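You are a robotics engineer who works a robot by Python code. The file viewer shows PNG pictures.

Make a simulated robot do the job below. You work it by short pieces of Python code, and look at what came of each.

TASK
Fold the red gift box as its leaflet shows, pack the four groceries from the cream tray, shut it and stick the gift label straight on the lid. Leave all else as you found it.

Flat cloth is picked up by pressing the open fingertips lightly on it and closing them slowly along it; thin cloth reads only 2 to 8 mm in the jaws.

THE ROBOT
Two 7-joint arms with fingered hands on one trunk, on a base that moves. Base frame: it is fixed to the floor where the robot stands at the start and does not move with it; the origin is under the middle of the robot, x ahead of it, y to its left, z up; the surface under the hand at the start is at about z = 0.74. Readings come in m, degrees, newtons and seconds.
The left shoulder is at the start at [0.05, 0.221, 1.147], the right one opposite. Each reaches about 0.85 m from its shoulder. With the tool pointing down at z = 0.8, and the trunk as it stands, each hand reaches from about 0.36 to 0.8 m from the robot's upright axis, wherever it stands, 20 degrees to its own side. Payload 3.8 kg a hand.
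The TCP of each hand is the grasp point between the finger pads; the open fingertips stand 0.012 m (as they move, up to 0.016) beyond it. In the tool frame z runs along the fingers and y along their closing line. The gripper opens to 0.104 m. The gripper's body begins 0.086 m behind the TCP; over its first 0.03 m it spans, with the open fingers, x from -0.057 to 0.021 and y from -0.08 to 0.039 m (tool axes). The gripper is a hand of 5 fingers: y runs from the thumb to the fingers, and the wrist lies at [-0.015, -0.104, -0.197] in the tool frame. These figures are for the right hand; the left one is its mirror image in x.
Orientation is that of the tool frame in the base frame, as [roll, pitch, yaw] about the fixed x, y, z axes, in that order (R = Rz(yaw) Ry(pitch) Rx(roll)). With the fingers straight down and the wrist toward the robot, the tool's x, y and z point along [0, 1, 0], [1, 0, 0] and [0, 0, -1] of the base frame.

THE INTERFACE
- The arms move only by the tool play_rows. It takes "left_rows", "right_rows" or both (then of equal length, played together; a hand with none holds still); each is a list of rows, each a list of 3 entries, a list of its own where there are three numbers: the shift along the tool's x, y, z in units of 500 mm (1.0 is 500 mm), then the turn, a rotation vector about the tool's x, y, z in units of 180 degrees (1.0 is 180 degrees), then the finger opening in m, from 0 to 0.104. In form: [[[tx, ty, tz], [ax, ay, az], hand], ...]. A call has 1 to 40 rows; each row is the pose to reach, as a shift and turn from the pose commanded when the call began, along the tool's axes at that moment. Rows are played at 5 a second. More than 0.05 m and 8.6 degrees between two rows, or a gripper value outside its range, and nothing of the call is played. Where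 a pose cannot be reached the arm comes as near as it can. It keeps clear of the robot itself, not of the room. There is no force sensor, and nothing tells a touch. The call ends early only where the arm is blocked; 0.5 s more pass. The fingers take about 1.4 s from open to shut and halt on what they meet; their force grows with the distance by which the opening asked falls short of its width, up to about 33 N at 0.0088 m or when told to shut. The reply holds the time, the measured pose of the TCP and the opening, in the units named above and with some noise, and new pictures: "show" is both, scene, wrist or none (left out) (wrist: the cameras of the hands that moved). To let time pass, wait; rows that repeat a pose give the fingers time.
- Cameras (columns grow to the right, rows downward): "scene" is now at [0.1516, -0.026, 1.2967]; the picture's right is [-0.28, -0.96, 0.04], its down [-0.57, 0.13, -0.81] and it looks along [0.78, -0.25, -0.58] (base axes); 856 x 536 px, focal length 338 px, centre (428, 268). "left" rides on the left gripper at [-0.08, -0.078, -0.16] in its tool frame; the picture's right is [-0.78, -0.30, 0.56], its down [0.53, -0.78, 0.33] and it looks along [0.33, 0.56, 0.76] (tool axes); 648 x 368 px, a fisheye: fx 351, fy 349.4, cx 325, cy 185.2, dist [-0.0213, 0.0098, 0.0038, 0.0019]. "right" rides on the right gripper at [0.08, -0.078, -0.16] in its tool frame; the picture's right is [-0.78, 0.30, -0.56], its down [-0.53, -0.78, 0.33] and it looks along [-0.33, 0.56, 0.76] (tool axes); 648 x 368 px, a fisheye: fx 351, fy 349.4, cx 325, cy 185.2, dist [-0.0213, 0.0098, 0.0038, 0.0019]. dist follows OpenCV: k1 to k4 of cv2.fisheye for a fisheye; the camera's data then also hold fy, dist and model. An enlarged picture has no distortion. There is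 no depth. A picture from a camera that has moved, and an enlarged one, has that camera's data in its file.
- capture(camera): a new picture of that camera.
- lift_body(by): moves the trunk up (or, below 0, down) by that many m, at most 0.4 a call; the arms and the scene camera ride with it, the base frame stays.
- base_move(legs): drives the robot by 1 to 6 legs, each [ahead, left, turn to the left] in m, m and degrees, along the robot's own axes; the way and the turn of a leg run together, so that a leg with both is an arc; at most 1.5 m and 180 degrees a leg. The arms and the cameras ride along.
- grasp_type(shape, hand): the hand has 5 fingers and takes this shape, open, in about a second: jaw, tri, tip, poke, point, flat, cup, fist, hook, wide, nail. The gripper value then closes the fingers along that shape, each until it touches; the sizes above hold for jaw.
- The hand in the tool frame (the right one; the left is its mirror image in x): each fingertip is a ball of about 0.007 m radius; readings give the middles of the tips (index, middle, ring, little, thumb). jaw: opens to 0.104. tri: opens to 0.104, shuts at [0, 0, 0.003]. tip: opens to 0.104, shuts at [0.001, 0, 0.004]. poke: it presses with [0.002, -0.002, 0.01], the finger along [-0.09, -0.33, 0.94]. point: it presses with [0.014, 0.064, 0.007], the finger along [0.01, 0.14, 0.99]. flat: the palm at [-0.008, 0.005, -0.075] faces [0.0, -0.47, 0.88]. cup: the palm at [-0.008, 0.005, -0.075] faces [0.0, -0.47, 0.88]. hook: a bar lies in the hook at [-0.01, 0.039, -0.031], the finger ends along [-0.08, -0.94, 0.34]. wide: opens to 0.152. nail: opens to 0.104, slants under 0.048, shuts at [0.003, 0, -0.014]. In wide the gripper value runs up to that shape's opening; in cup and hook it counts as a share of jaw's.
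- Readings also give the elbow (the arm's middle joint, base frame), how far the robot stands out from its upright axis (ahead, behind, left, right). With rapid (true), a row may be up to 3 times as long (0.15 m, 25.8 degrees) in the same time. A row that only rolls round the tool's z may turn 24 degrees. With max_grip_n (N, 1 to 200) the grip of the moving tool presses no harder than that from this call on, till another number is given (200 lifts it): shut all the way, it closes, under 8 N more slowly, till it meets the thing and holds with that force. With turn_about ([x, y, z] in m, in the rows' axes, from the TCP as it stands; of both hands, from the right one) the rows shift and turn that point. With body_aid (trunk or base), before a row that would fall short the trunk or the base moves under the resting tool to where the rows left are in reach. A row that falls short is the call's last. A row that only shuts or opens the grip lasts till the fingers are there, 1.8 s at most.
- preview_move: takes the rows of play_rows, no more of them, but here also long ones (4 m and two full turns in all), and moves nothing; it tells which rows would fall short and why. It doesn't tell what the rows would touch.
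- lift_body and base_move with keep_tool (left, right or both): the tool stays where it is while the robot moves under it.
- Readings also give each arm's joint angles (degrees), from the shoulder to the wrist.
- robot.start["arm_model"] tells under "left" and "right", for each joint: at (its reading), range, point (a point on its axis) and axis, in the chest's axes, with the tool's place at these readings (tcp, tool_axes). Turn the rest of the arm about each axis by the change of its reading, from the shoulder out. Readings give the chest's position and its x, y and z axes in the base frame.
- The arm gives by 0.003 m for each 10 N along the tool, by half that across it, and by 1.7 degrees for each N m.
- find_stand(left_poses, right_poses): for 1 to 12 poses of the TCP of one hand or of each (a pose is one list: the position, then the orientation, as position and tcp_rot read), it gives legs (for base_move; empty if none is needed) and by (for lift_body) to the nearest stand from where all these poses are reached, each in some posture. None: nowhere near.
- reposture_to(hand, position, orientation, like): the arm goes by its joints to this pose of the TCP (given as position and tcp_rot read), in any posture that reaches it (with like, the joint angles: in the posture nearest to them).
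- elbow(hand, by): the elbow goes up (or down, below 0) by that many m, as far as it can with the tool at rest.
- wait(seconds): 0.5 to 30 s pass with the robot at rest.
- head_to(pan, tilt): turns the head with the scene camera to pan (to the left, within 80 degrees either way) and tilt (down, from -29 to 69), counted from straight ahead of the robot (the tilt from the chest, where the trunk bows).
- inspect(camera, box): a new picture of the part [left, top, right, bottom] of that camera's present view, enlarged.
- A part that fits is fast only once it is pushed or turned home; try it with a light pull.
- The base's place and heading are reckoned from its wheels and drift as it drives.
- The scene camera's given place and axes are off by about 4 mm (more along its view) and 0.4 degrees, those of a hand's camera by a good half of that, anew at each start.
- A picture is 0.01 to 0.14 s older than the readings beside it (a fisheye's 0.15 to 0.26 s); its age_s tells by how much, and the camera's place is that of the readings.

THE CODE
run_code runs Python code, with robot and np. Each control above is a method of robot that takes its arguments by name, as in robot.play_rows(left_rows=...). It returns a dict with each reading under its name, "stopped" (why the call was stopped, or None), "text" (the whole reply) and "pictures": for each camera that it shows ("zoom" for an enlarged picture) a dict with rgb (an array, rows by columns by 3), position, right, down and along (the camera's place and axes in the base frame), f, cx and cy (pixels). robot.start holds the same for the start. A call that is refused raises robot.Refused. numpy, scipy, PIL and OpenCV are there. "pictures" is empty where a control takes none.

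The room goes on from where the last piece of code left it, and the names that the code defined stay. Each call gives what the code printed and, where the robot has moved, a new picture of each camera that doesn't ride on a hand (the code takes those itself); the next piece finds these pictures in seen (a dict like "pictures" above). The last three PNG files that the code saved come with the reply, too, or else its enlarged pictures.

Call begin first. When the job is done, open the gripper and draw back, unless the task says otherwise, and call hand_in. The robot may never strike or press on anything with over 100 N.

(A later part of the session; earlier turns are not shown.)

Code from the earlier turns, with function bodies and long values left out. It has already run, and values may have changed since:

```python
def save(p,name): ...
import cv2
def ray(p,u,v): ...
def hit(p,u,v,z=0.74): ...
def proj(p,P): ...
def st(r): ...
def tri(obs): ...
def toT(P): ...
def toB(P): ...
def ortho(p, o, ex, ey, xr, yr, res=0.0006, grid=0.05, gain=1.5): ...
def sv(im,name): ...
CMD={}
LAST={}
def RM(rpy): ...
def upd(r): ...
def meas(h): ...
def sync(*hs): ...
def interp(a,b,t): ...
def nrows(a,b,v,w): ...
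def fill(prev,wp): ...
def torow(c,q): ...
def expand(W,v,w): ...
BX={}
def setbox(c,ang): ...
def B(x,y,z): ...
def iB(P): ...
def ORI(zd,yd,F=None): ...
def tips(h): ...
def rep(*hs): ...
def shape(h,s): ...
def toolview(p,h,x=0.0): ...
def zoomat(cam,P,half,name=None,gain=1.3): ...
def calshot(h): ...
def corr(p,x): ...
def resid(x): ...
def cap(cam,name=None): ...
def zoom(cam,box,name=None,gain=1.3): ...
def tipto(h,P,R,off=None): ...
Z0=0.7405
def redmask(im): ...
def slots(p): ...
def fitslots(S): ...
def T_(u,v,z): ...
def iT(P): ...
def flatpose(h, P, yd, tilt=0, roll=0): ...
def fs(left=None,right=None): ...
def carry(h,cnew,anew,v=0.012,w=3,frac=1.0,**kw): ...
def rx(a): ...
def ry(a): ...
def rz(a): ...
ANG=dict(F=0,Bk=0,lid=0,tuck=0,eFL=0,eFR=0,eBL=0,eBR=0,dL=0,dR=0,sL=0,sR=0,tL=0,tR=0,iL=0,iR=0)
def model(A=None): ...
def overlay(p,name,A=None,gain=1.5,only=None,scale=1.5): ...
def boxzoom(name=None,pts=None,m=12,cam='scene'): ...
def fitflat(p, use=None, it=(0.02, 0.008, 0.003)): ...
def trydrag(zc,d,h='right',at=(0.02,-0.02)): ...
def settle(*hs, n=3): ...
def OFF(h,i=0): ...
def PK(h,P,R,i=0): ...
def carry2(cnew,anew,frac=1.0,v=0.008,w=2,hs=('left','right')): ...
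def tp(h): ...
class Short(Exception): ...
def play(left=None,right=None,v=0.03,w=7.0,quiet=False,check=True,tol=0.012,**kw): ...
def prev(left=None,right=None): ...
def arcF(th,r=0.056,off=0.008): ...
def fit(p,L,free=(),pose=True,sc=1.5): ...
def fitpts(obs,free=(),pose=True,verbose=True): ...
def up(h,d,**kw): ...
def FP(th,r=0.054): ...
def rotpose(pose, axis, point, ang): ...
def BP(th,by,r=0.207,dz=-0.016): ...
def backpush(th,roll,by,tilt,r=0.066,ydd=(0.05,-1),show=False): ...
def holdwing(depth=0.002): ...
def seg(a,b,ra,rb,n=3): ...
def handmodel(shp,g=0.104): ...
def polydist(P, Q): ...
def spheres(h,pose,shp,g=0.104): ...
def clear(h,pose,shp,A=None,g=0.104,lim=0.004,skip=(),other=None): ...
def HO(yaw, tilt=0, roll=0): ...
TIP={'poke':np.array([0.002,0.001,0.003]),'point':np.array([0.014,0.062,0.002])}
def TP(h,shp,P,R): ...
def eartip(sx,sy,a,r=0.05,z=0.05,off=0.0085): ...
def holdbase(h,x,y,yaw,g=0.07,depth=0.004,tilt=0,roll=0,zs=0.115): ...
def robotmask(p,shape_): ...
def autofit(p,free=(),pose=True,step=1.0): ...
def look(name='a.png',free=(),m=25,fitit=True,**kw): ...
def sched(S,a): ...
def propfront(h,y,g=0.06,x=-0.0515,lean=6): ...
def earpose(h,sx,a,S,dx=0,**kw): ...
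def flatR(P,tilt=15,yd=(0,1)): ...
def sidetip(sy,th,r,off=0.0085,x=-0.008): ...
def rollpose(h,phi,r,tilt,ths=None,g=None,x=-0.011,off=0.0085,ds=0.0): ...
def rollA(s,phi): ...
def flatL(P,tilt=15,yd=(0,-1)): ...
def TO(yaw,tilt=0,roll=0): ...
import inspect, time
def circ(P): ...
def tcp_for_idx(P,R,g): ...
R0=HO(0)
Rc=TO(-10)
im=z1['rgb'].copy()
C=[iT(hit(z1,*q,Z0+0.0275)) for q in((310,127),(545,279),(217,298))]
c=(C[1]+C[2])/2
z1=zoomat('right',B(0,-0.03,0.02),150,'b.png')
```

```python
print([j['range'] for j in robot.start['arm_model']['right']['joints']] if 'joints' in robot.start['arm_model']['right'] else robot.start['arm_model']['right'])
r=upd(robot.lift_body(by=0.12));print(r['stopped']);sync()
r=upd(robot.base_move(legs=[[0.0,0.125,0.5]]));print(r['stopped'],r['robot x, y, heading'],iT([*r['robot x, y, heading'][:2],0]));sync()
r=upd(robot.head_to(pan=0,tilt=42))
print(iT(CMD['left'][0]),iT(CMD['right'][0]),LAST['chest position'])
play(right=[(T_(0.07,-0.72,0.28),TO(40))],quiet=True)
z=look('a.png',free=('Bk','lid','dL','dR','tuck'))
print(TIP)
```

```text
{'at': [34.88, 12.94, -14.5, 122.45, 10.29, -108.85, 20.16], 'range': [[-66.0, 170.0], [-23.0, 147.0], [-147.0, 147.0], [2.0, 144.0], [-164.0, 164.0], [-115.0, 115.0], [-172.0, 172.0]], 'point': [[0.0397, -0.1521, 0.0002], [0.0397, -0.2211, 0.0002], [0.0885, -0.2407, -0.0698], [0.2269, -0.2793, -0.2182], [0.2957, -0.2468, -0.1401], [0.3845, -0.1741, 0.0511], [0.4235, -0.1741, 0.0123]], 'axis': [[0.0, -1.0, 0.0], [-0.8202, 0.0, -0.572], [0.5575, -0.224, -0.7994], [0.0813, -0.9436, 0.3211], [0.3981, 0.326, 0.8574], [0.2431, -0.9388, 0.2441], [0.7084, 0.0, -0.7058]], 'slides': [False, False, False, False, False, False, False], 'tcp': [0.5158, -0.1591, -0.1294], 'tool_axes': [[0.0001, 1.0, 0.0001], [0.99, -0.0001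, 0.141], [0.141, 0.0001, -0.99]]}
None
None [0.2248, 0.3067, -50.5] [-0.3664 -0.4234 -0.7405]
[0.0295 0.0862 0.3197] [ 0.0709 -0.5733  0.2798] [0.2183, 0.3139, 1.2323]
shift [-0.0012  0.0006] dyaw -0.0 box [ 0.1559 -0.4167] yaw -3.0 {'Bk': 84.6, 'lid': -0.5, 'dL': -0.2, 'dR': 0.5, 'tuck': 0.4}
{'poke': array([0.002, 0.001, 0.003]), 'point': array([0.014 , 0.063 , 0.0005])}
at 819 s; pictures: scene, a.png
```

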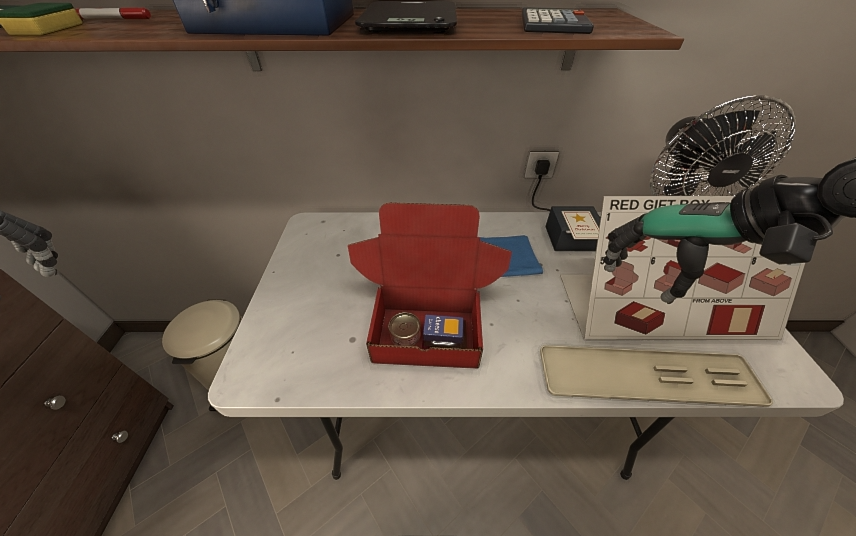

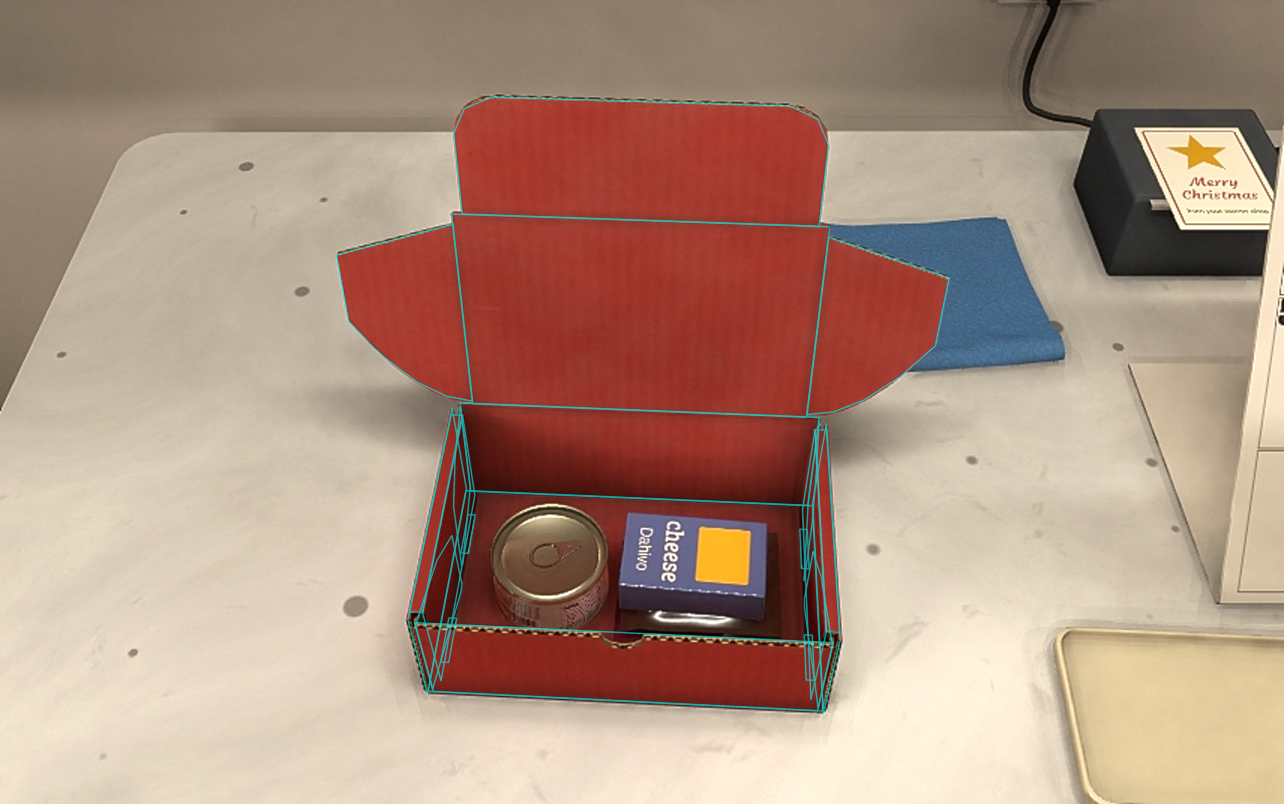

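```python
def LFm(A=None):
    A={**ANG,**(A or {})};b=np.radians(A['Bk']);o=np.array([.0693+.0757*np.cos(b),0,.001+.0757*np.sin(b)]);a=np.radians(A['Bk']+A['lid'])
    return o,np.array([np.cos(a),0,np.sin(a)]),np.array([-np.sin(a),0,np.cos(a)])
def LF(s,y,n,A=None):
    o,es,en=LFm(A);return o+es*s+en*n+np.array([0,y,0])
def dustpt(sy,th,s=0.082,r=0.05,off=0.0086,A=None):
    t=np.radians(th);return LF(s,sy*(0.098+r*np.cos(t)+off*np.sin(t)),r*np.sin(t)-off*np.cos(t),A)
def leafclear(h,pose,shp,g=0.104):
    Q1=np.array([iB(T_(*q)) for q in[(0.145,-0.76,0),(0.145,-1.18,0),(0.30,-1.18,0.26),(0.30,-0.76,0.26)]]);Q2=np.array([iB(T_(*q)) for q in[(0.36,-0.76,0),(0.36,-1.18,0),(0.30,-1.18,0.26),(0.30,-0.76,0.26)]])
    Sp=spheres(h,pose,shp,g);P=np.array([s[1] for s in Sp]);Rr=np.array([s[2] for s in Sp])
    return round(float(min((polydist(P,Q1)-Rr).min(),(polydist(P,Q2)-Rr).min())),3)
def dustpose(sy,th,off=0.0086,r=0.05,s=0.082):
    h='right' if sy<0 else 'left'
    yaw=np.interp(th,[0,45,90,140],[88,80,60,35]);tilt=np.interp(th,[0,45,90,140],[0,0,5,15]);roll=np.interp(th,[0,45,90,140],[15,10,0,0])
    return TP(h,'point',dustpt(sy,th,s,r,off),HO(-sy*yaw,tilt,-sy*roll))
PL=(B(*LF(0.142,-0.035,0)),HO(0,-2));print(iB(PL[0]))
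print(clear('left',PL,'jaw',g=0.003,lim=0.008))
for th in(0,20,45,70,90,110,125,140):
    ps=dustpose(-1,th);print(th,clear('right',ps,'point',A={'dR':th},lim=0.008,other=('left',PL,'jaw',0.003)),leafclear('right',ps,'point'),iB(ps[0]+ps[1]@[-0.015,-0.104,-0.197]))
```

```text
[ 0.0908 -0.035   0.2176]
['idx-lid 2', 'mid-lid 1', 'ring-lid 4', 'thumb-lid 1', 'idx-tuck 1', 'mid-tuck 1', 'ring-tuck 0', 'lit-tuck -0', 'thumb-tuck -0']
0 ['idx-dR 0'] 0.018 [ 0.1665 -0.3177  0.3403]
20 ['idx-dR 0'] 0.031 [ 0.1312 -0.3211  0.3451]
45 ['idx-dR 1'] 0.064 [ 0.0885 -0.3148  0.3504]
70 ['idx-dR 1'] 0.112 [ 0.0186 -0.3035  0.3487]
90 ['idx-dR 1'] 0.148 [-0.0317 -0.2801  0.3452]
110 ['idx-dR 1'] 0.172 [-0.0686 -0.2576  0.332 ]
125 ['idx-dR 1'] 0.187 [-0.0921 -0.2358  0.3211]
140 ['idx-dR 1'] 0.2 [-0.1112 -0.2108  0.3094]
at 819 s; pictures: none, as the robot has not moved
```

```python
for th in(0,20,45):
  for yaw,tilt,roll in[(75,0,12),(70,0,15),(65,0,15),(60,-5,15),(70,-8,12),(55,0,20),(50,-10,15)]:
    ps=TP('right','point',dustpt(-1,th,0.088,0.05),HO(yaw,tilt,roll));print(th,(yaw,tilt,roll),clear('right',ps,'point',A={'dR':th},lim=0.008,other=('left',PL,'jaw',0.003)),leafclear('right',ps,'point'),iB(ps[0]+ps[1]@[-0.015,-0.104,-0.197]))
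```

```text
0 (75, 0, 12) ['idx-dR -0'] 0.038 [ 0.1177 -0.3273  0.3502]
0 (70, 0, 15) ['idx-dR -0'] 0.039 [ 0.1111 -0.332   0.3463]
0 (65, 0, 15) ['idx-dR -0', 'thumb-dR 8'] 0.047 [ 0.095  -0.3328  0.3463]
0 (60, -5, 15) ['idx-dR -0', 'thumb-dR 8'] 0.062 [ 0.0872 -0.3178  0.3602]
0 (70, -8, 12) ['idx-dR -0'] 0.059 [ 0.1114 -0.3027  0.3716]
0 (55, 0, 20) ['idx-dR -0', 'thumb-dR 8'] 0.054 [ 0.0757 -0.3392  0.3387]
0 (50, -10, 15) ['idx-dR -1'] 0.082 [ 0.0692 -0.3005  0.3725]
20 (75, 0, 12) ['idx-dR 0'] 0.051 [ 0.1002 -0.3272  0.352 ]
20 (70, 0, 15) ['idx-dR 0'] 0.052 [ 0.0936 -0.3319  0.3481]
20 (65, 0, 15) ['idx-dR 0'] 0.061 [ 0.0775 -0.3327  0.3481]
20 (60, -5, 15) ['idx-dR -0'] 0.075 [ 0.0697 -0.3177  0.362 ]
20 (70, -8, 12) ['idx-dR 0'] 0.071 [ 0.0939 -0.3026  0.3734]
20 (55, 0, 20) ['idx-dR -0'] 0.068 [ 0.0582 -0.3391  0.3405]
20 (50, -10, 15) ['idx-dR -0'] 0.092 [ 0.0517 -0.3004  0.3743]
45 (75, 0, 12) ['idx-dR 1'] 0.07 [ 0.08   -0.3187  0.354 ]
45 (70, 0, 15) ['idx-dR 1'] 0.07 [ 0.0734 -0.3234  0.3501]
45 (65, 0, 15) ['idx-dR 0'] 0.081 [ 0.0573 -0.3242  0.3501]
45 (60, -5, 15) ['idx-dR 0'] 0.095 [ 0.0495 -0.3092  0.364 ]
45 (70, -8, 12) ['idx-dR 1'] 0.091 [ 0.0738 -0.2941  0.3755]
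45 (55, 0, 20) ['idx-dR 0'] 0.088 [ 0.038  -0.3306  0.3426]
45 (50, -10, 15) ['idx-dR 0'] 0.111 [ 0.0315 -0.2919  0.3764]
at 819 s; pictures: none, as the robot has not moved
```

```python
def dustpose(sy,th,off=0.0086,r=0.05,s=0.086):
    h='right' if sy<0 else 'left'
    K=[0,20,45,90,140]
    yaw=np.interp(th,K,[62,62,60,52,35]);tilt=np.interp(th,K,[-3,-2,0,5,15]);roll=np.interp(th,K,[15,14,10,0,0])
    return TP(h,'point',dustpt(sy,th,s,r,off),HO(-sy*yaw,tilt,-sy*roll))
for th in(0,20,45,70,90,110,125,140):
    ps=dustpose(-1,th);print(th,clear('right',ps,'point',A={'dR':th},lim=0.008,other=('left',PL,'jaw',0.003)),leafclear('right',ps,'point'))
Rl=HO(0,-2)
W=[(B(0.05,0.2,0.32),HO(-15,-2),0.045),(B(*LF(0.24,-0.035,0)),Rl)]
print(prev(left=W+[PL]))
play(left=W,quiet=True);settle('left',n=2)
play(left=[PL],v=0.02)
z1=zoomat('left',PL[0],130,'a.png');overlay(z1,'a.png',gain=1.2,scale=1.2);tp('left')
```

```text
0 ['idx-dR -0', 'thumb-dR 6'] 0.055
20 ['idx-dR 0'] 0.07
45 ['idx-dR 1'] 0.099
70 ['idx-dR 1'] 0.135
90 ['idx-dR 1'] 0.159
110 ['idx-dR 1'] 0.177
125 ['idx-dR 1'] 0.19
140 ['idx-dR 1'] 0.201
every row is in reach
left box [ 0.0926 -0.0331  0.217 ] err [ 0.0018  0.0019 -0.0006] rot 0.2 g 0.0437 j [60.5, 2.2, -50.5, 68.9, 19.8, -80.9, 42.8] elb [-0.2483  0.1904  0.3444]
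left [[0.1207, -0.0391, 0.2119], [0.1217, -0.0222, 0.2119], [0.1228, -0.0055, 0.2157], [0.125, 0.0102, 0.2279], [0.0623, -0.0334, 0.2149]]
at 827 s; pictures: scene, a.png
```

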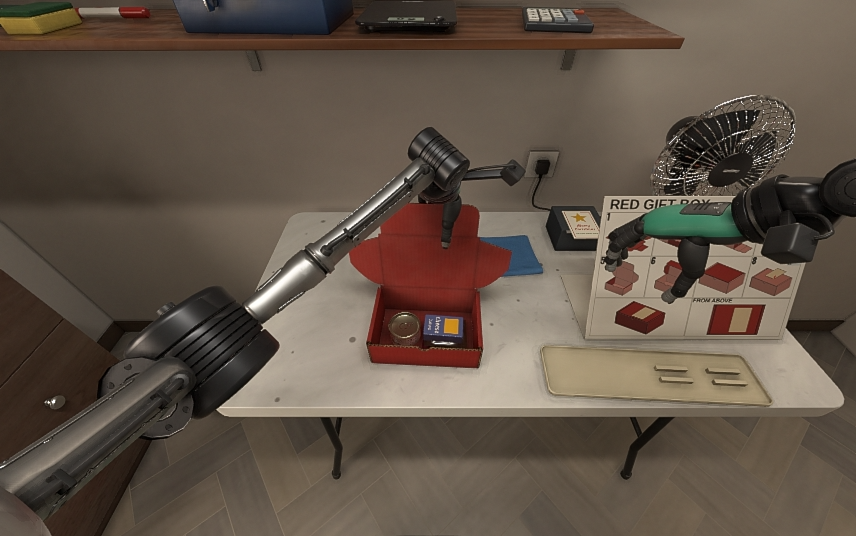

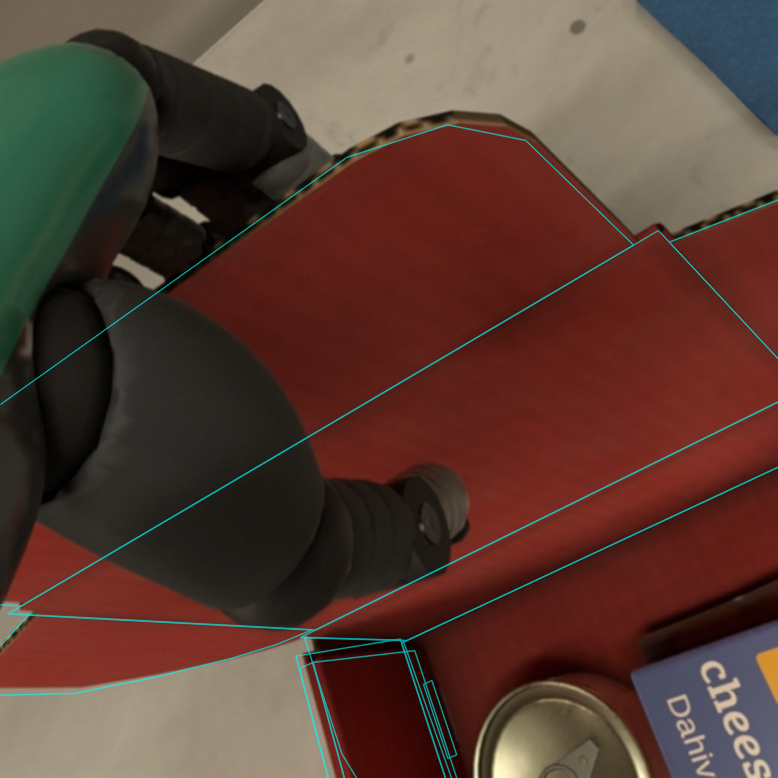

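```python
play(left=[(CMD['left'][0]-BX['R']@[0.0015,0,0],None,0.0)],max_grip_n=200);upd(robot.wait(seconds=0.5));tp('left');print(LAST['left_grip_width'])
shape('right','point')
p0=dustpose(-1,0,off=0.022)
W=[(p0[0]+[0,0,0.12]+BX['R']@[-0.09,-0.03,0],p0[1]),(p0[0]+[0,0,0.085],p0[1]),p0]
print(prev(right=W+[dustpose(-1,th) for th in range(0,141,10)]))
play(right=W,v=0.025);settle('right',n=2);tp('right')
z=boxzoom(m=25);overlay(z,'a.png')
```

```text
left box [ 0.0905 -0.0342  0.2169] err [ 0.0013  0.0008 -0.0007] rot 0.3 g 0.0301 j [60.3, 2.5, -50.5, 69.5, 19.8, -81.1, 42.9] elb [-0.2526  0.1921  0.3439]
left [[0.1036, -0.0395, 0.2116], [0.1035, -0.0239, 0.2119], [0.1069, -0.007, 0.2168], [0.105, 0.0081, 0.2284], [0.0743, -0.0344, 0.2146]]
0.0131
every row is in reach
right box [ 0.0903 -0.2097  0.1586] err [ 0.0009  0.0004 -0.0013] rot 0.2 g 0.0 j [66.8, 25.7, -49.6, 38.3, 89.7, -78.4, -53.3] elb [-0.2245 -0.3453  0.387 ]
right [[0.1073, -0.1479, 0.1586], [0.1106, -0.2253, 0.2117], [0.1218, -0.234, 0.2121], [0.1333, -0.2405, 0.2148], [0.0967, -0.1762, 0.1879]]
at 834 s; pictures: scene, a.png
```

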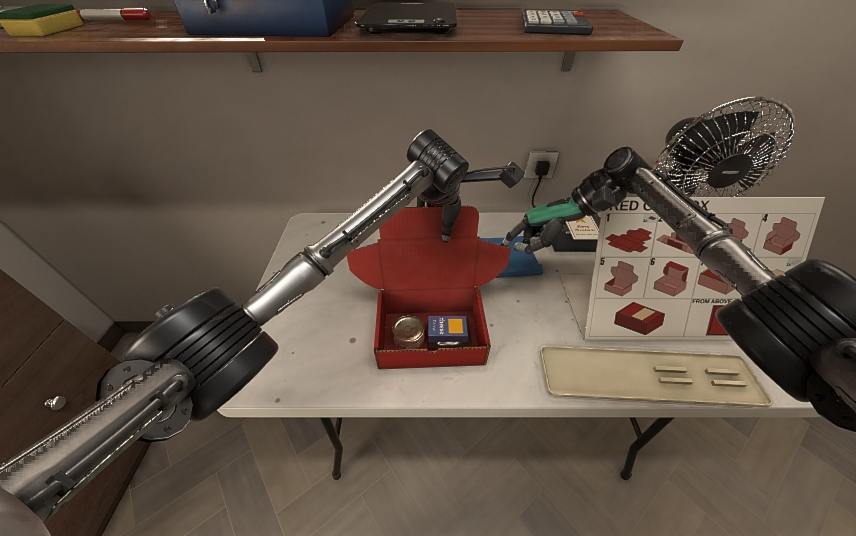

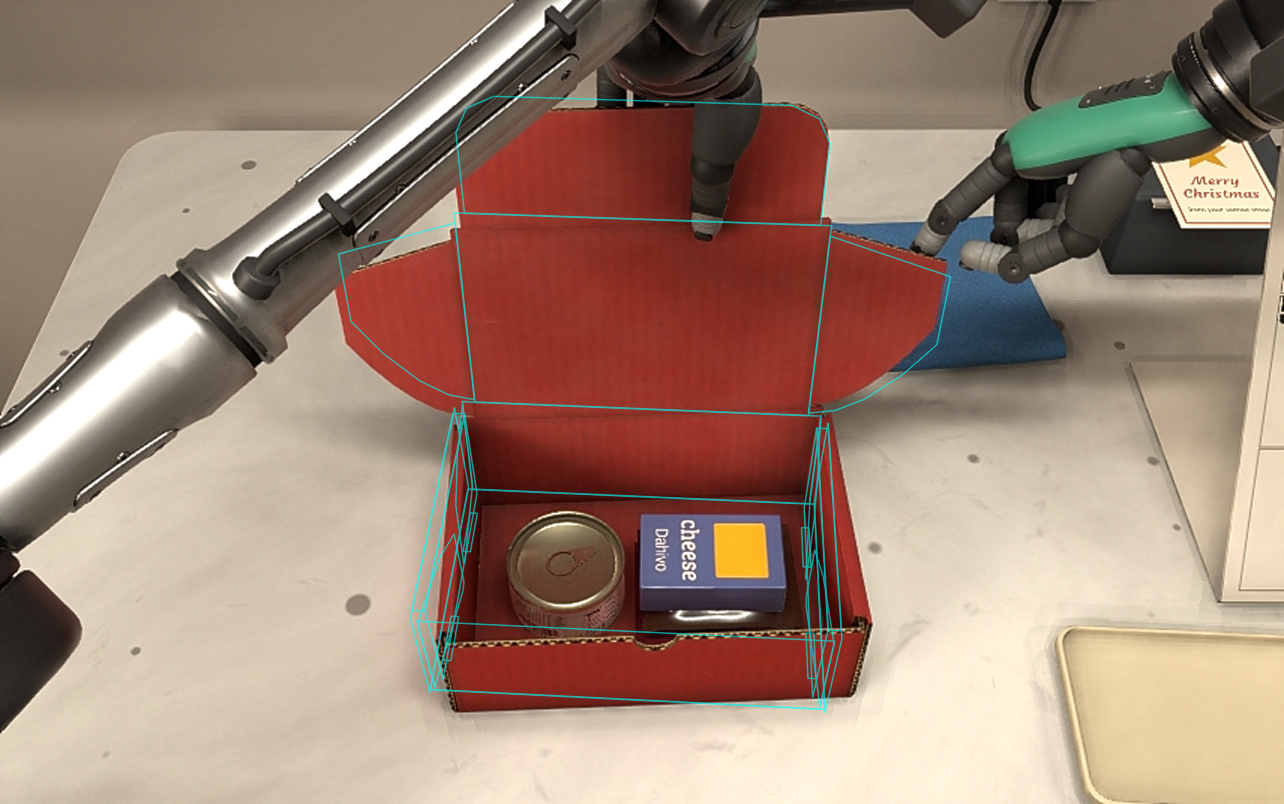

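```python
BX0=(BX['c'].copy(),BX['a'])
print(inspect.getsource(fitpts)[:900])
fit(z,[(457,713,'base',3),(857,695,'base',0),(451,229,'lid',2),(829,218,'lid',1),(948,261,'dR',5),(346,343,'dL',4)],free=('Bk',))
autofit(z,('lid',))
overlay(z,'a.png');tp('left');tp('right');print(LAST['left_grip_width'])
```

```text
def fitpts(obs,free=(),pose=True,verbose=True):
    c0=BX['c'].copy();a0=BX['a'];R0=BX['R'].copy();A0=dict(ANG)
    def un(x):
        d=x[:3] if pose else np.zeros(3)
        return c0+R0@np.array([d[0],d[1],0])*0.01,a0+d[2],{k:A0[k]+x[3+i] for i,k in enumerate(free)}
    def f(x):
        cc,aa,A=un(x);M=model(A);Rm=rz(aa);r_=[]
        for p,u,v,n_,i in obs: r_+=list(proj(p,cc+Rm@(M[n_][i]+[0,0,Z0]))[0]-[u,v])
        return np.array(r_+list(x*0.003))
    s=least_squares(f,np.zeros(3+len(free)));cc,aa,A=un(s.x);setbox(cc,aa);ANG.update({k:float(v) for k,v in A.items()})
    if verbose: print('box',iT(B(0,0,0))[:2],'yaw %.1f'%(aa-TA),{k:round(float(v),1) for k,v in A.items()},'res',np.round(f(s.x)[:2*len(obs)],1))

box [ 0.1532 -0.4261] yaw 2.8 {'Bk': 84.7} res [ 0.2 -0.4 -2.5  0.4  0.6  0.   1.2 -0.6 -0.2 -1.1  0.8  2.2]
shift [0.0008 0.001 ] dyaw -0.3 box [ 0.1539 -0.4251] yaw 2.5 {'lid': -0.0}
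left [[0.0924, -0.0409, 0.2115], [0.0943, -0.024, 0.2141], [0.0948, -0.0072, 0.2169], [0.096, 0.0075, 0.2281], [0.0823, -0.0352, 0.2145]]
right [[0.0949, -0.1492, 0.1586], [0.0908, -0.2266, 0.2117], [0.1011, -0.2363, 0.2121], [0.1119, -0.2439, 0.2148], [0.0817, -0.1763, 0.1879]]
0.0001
at 834 s; pictures: a.png
```

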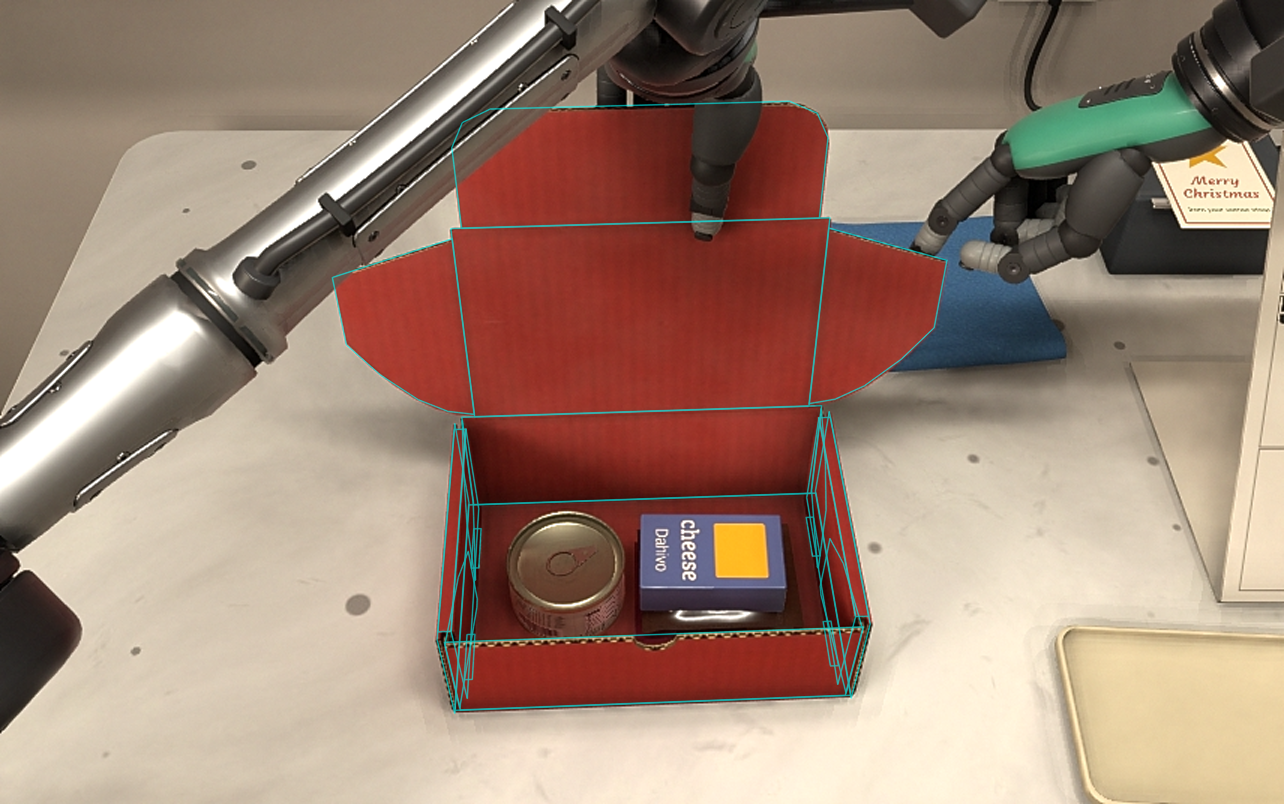

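```python
play(right=[dustpose(-1,th) for th in range(0,56,5)],v=0.006,w=3,tol=0.02)
ANG['dR']=45
z=boxzoom(m=25);overlay(z,'a.png');tp('left');tp('right')
z1=zoomat('left',B(0.05,-0.08,0.15),150);overlay(z1,'b.png',gain=1.2,scale=1.2)
```

```text
right box [ 0.0255 -0.1945  0.164 ] err [-0.0015  0.0001  0.0013] rot 0.7 g 0.0961 j [54.7, 42.3, -50.0, 73.4, 90.9, -68.1, -42.7] elb [-0.3159 -0.3829  0.36  ]
left [[0.09, -0.0402, 0.2127], [0.0936, -0.0222, 0.2134], [0.0945, -0.0072, 0.2167], [0.0958, 0.0081, 0.2288], [0.0811, -0.0342, 0.214]]
right [[0.0475, -0.1356, 0.1661], [0.0368, -0.211, 0.2192], [0.0472, -0.2204, 0.2212], [0.0577, -0.2277, 0.2255], [0.0301, -0.1612, 0.1937]]
at 837 s; pictures: scene, a.png, b.png
```

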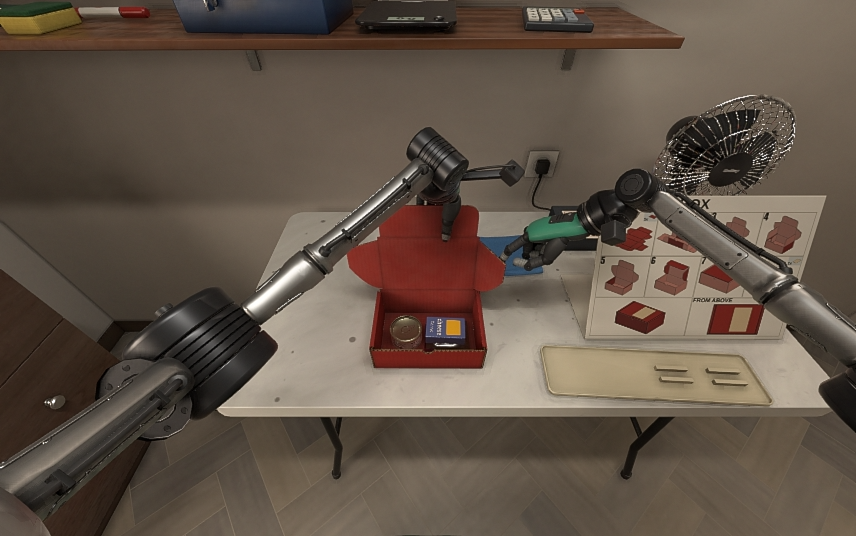

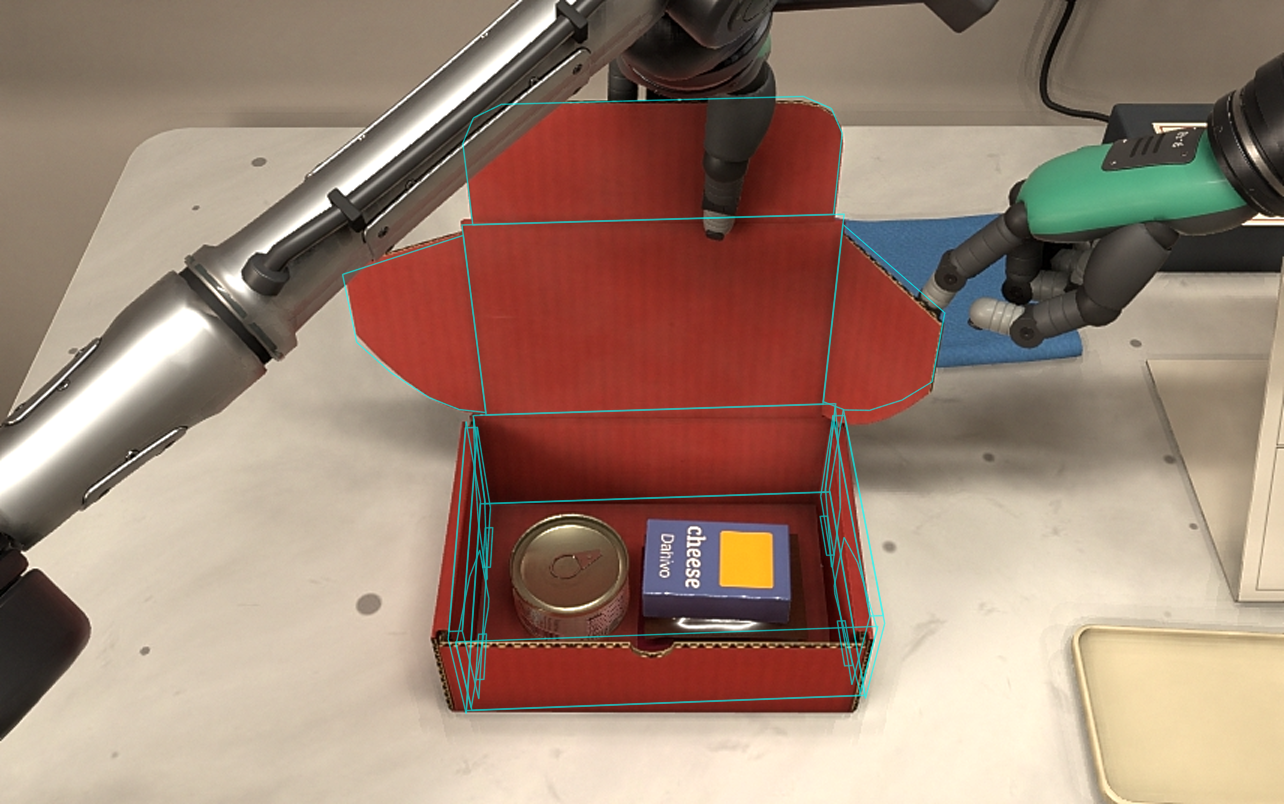

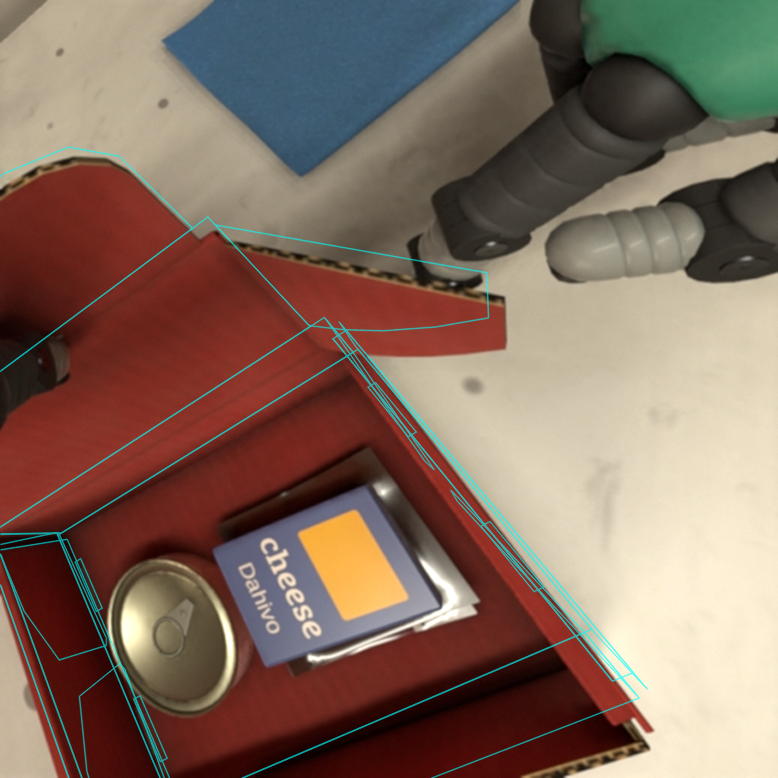

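```python
fit(z,[(450,712,'base',3),(856,713,'base',0),(462,220,'lid',2),(844,220,'lid',1),(943,323,'dR',5),(932,390,'dR',4)],free=('dR','lid'))
play(right=[dustpose(-1,th) for th in range(55,129,6)],v=0.006,w=3,tol=0.02)
ANG['dR']=120
upd(robot.wait(seconds=1))
z=boxzoom(m=25);overlay(z,'a.png');tp('left');tp('right')
z1=zoomat('left',B(0.05,-0.08,0.15),150);overlay(z1,'b.png',gain=1.2,scale=1.2)
```

```text
box [ 0.1483 -0.4208] yaw -0.0 {'dR': 44.2, 'lid': -2.4} res [ 1.5 -0.  -1.6 -0.1 -0.   0.3  0.1  0.4  0.5 -1.6 -0.6  1.5]
right box [ 0.0044 -0.1259  0.1558] err [ 0.0002 -0.0012  0.0012] rot 0.1 g 0.0 j [37.7, 50.5, -49.5, 106.3, 53.6, -42.6, 5.0] elb [-0.3568 -0.4333  0.331 ]
left [[0.0999, -0.0408, 0.2129], [0.1, -0.0237, 0.2135], [0.1005, -0.0073, 0.2167], [0.1002, 0.008, 0.2297], [0.0883, -0.0349, 0.214]]
right [[0.0417, -0.0762, 0.1699], [-0.0037, -0.1464, 0.2101], [0.0024, -0.1587, 0.2133], [0.0088, -0.1691, 0.219], [0.0118, -0.0965, 0.1888]]
at 843 s; pictures: scene, a.png, b.png
```

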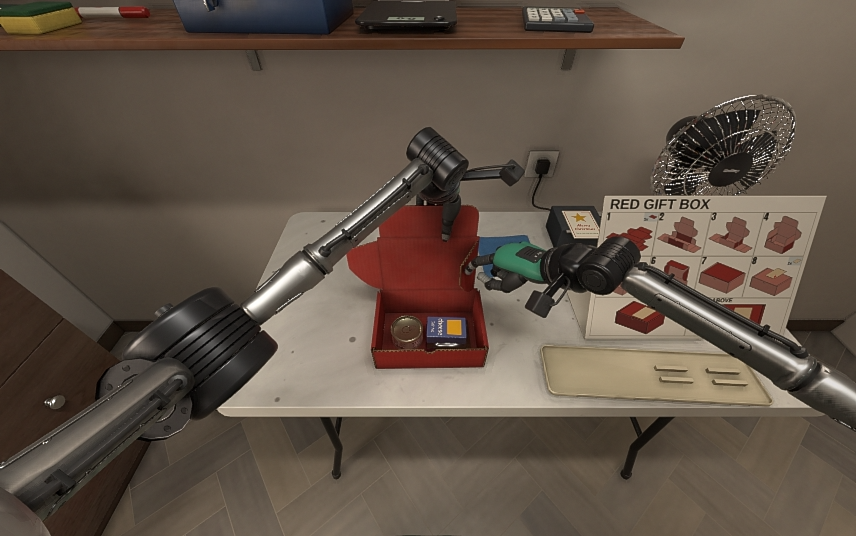

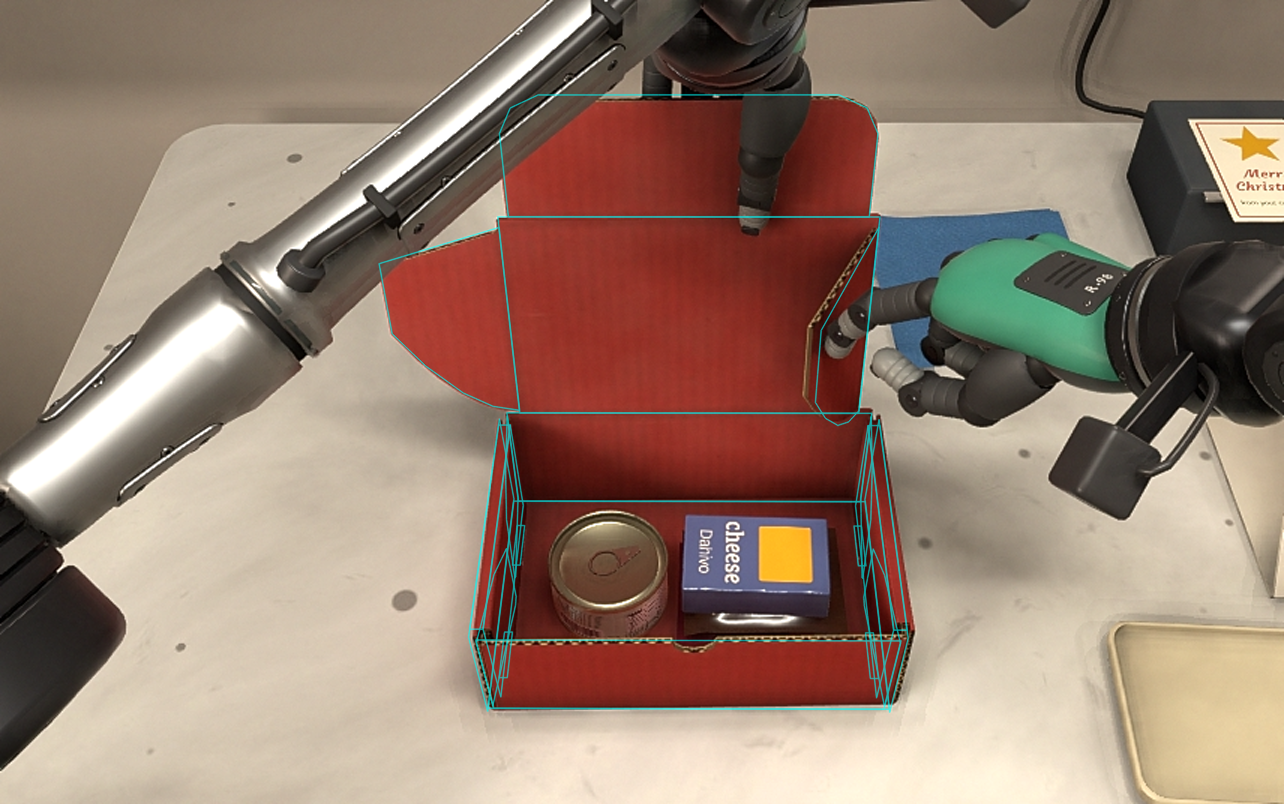

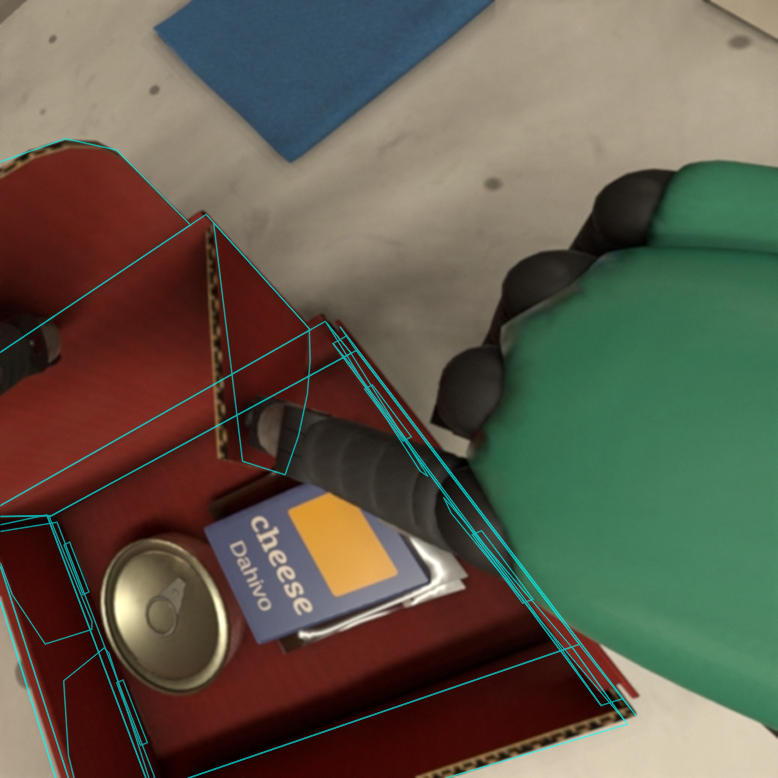

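```python
fit(z,[(488,710,'base',3),(893,704,'base',0),(497,218,'lid',2),(879,214,'lid',1),(810,324,'dR',5),(806,398,'dR',4)],free=('dR','lid'))
upd(robot.wait(seconds=2))
play(right=[dustpose(-1,th) for th in range(120,59,-10)],v=0.01,w=4,tol=0.02,quiet=True)
upd(robot.wait(seconds=3))
ANG['dR']=85
z=boxzoom(m=25);overlay(z,'a.png')
z1=zoomat('left',B(0.05,-0.08,0.15),150);overlay(z1,'b.png',gain=1.2,scale=1.2)
```

```text
box [ 0.1491 -0.4213] yaw 0.7 {'dR': 125.1, 'lid': -2.2} res [ 1.7 -0.4 -0.9  0.9 -0.5 -0.1 -0.5  0.4  0.5  0.5 -0.3 -1. ]
at 851 s; pictures: scene, a.png, b.png
```

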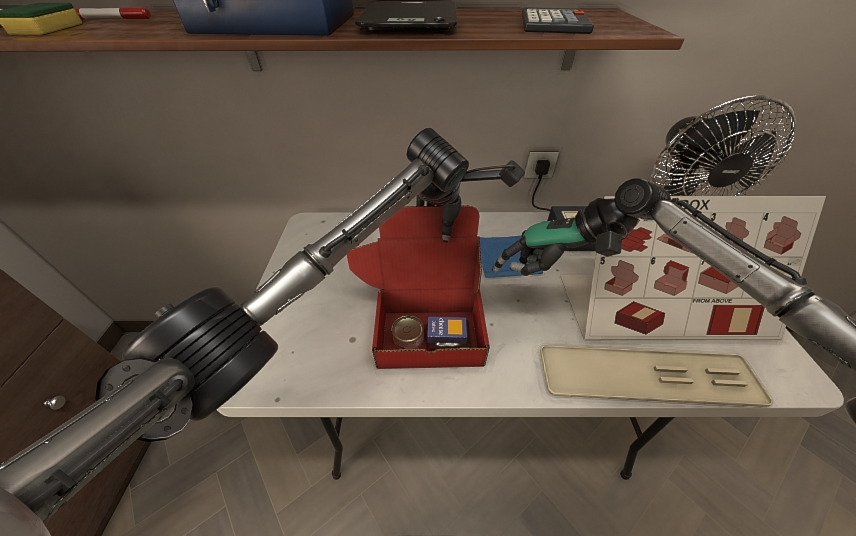

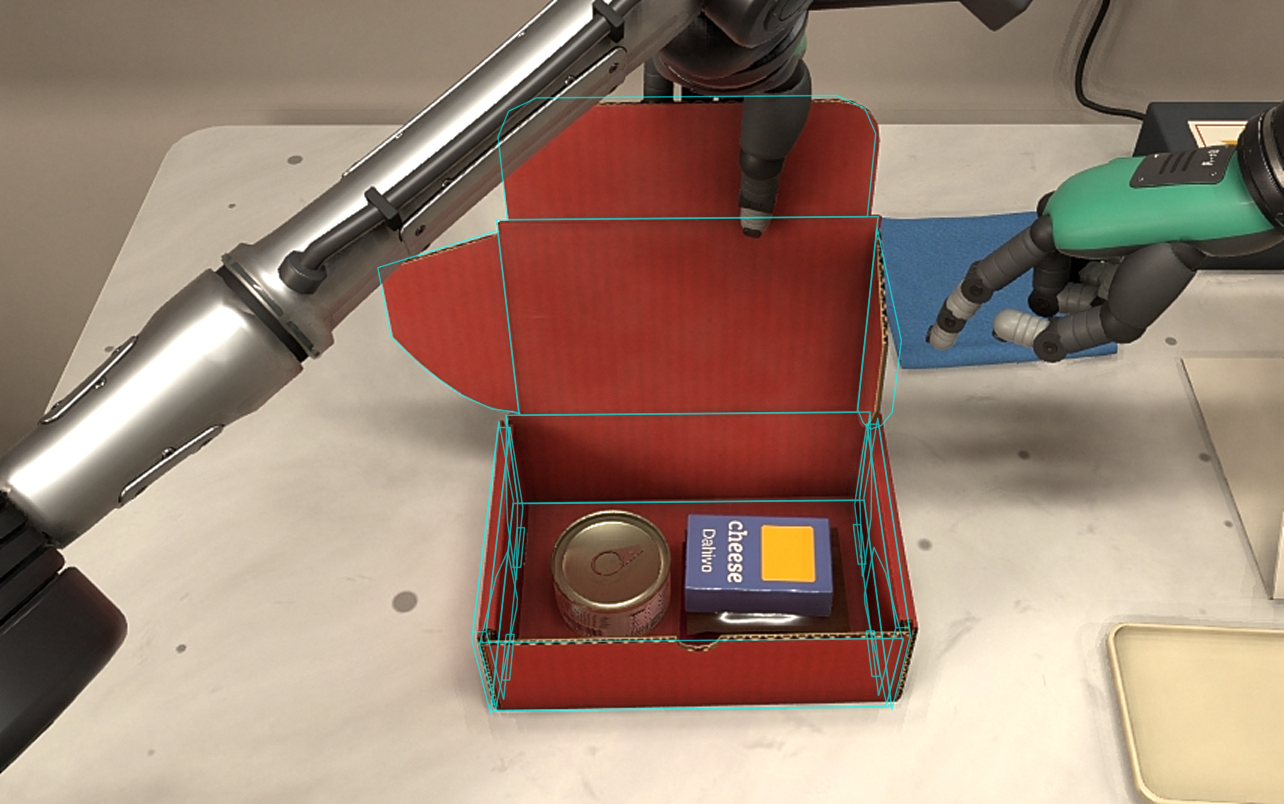

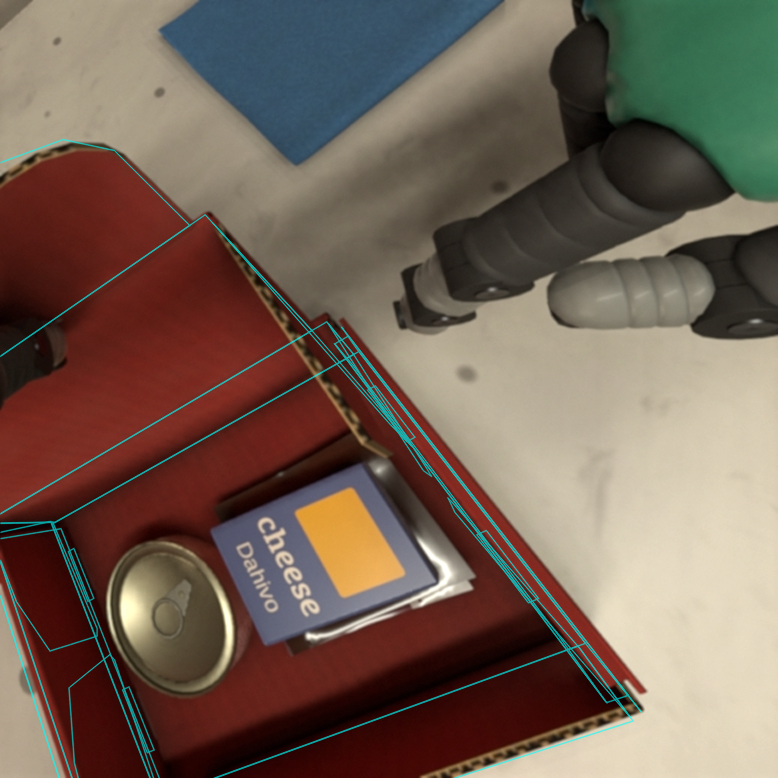

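```python
fit(z,[(495,712,'base',3),(897,701,'base',0),(498,221,'lid',2),(880,215,'lid',1),(888,343,'dR',5),(879,415,'dR',4)],free=('dR','lid'))
# right hand away
p=dustpose(-1,60,off=0.03);play(right=[p,(p[0]+BX['R']@[-0.06,-0.02,0.13],HO(40))],v=0.025,quiet=True)
play(left=[(None,None,0.045)],quiet=True);upd(robot.wait(seconds=0.8));tp('left')
pl=CMD['left'][0]
play(left=[(pl+BX['R']@[0.006,0,0.10],None),(B(0.02,0.22,0.31),HO(-40))],v=0.025,quiet=True)
shape('left','point');shape('right','jaw')
z=look('a.png',free=('Bk','lid','tuck','dL'))
```

```text
box [ 0.1505 -0.4233] yaw 1.4 {'dR': 92.2, 'lid': -1.0} res [ 0.8 -0.9 -0.6  0.9 -0.2  1.2 -0.   1.1 -0.1 -0.4  0.1 -1.4]
left [[0.1223, -0.0437, 0.2108], [0.124, -0.0261, 0.2113], [0.125, -0.0107, 0.2168], [0.1286, 0.0046, 0.2275], [0.0624, -0.0318, 0.2155]]
shift [ 0.0008 -0.0015] dyaw 1.1 box [ 0.1513 -0.4248] yaw 2.6 {'Bk': 84.1, 'lid': 0.7, 'tuck': 2.6, 'dL': -0.2}
at 862 s; pictures: scene, a.png
```

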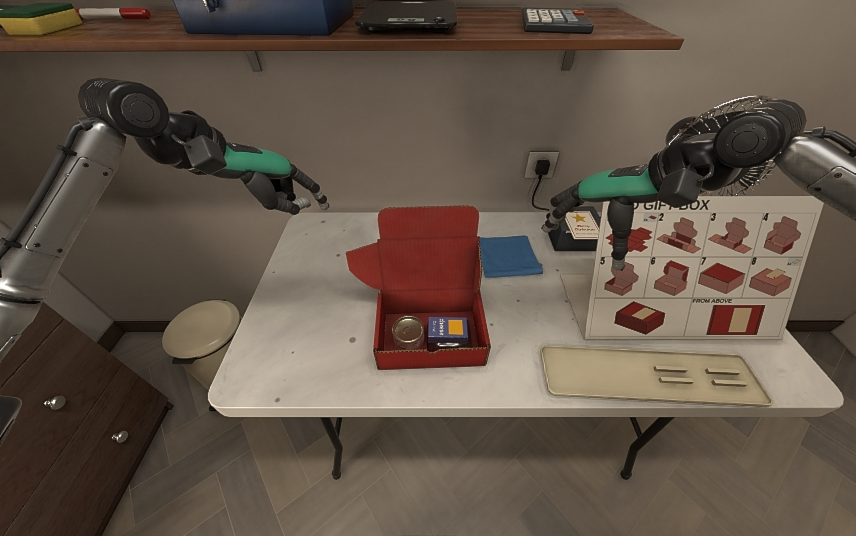

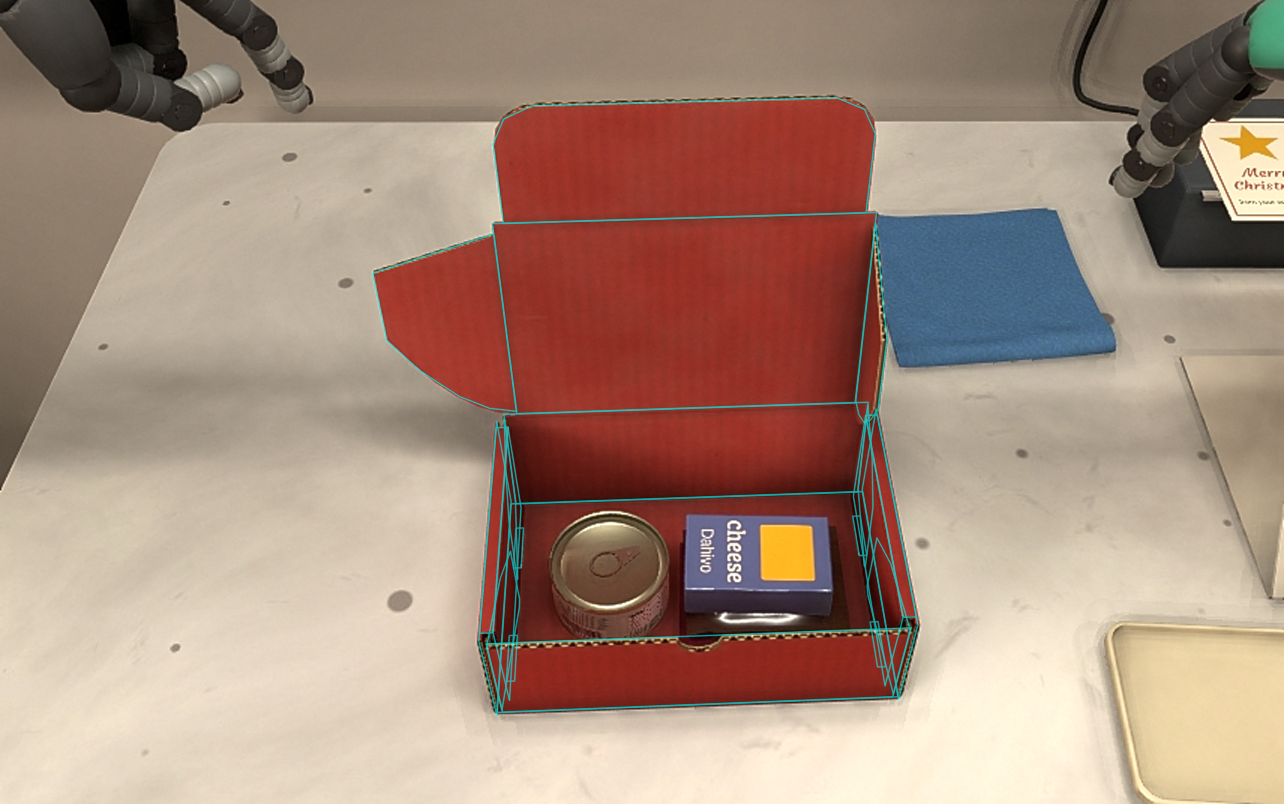

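```python
Rr=HO(2,-2)
PR=(B(*LF(0.142,0.035,0.0005)),Rr)
W=[(B(0.04,-0.15,0.32),HO(15,-2),0.045),(B(*LF(0.24,0.035,0)),Rr)]
print(prev(right=W+[PR]))
play(right=W,quiet=True);settle('right',n=2)
play(right=[PR],v=0.02);tp('right')
play(right=[(None,None,0.0)],max_grip_n=200,quiet=True);upd(robot.wait(seconds=1.0));tp('right')
z=boxzoom(m=25);autofit(z,('lid',));overlay(z,'a.png')
```

```text
every row is in reach
right box [0.0892 0.0352 0.2179] err [-0.0001  0.0002  0.0001] rot 0.3 g 0.045 j [70.5, 8.9, -68.1, 70.7, 35.2, -76.2, 52.0] elb [-0.2253 -0.2271  0.3826]
right [[0.1186, 0.0422, 0.2127], [0.1188, 0.025, 0.2128], [0.1202, 0.0094, 0.2155], [0.1233, -0.0051, 0.2295], [0.0589, 0.0339, 0.2159]]
right [[0.0947, 0.041, 0.2126], [0.0936, 0.0248, 0.2122], [0.0934, 0.008, 0.217], [0.0942, -0.0071, 0.2291], [0.082, 0.0354, 0.2149]]
shift [-0.0005  0.0056] dyaw -3.5 box [ 0.1505 -0.4193] yaw -1.0 {'lid': -0.0}
at 874 s; pictures: scene, a.png
```

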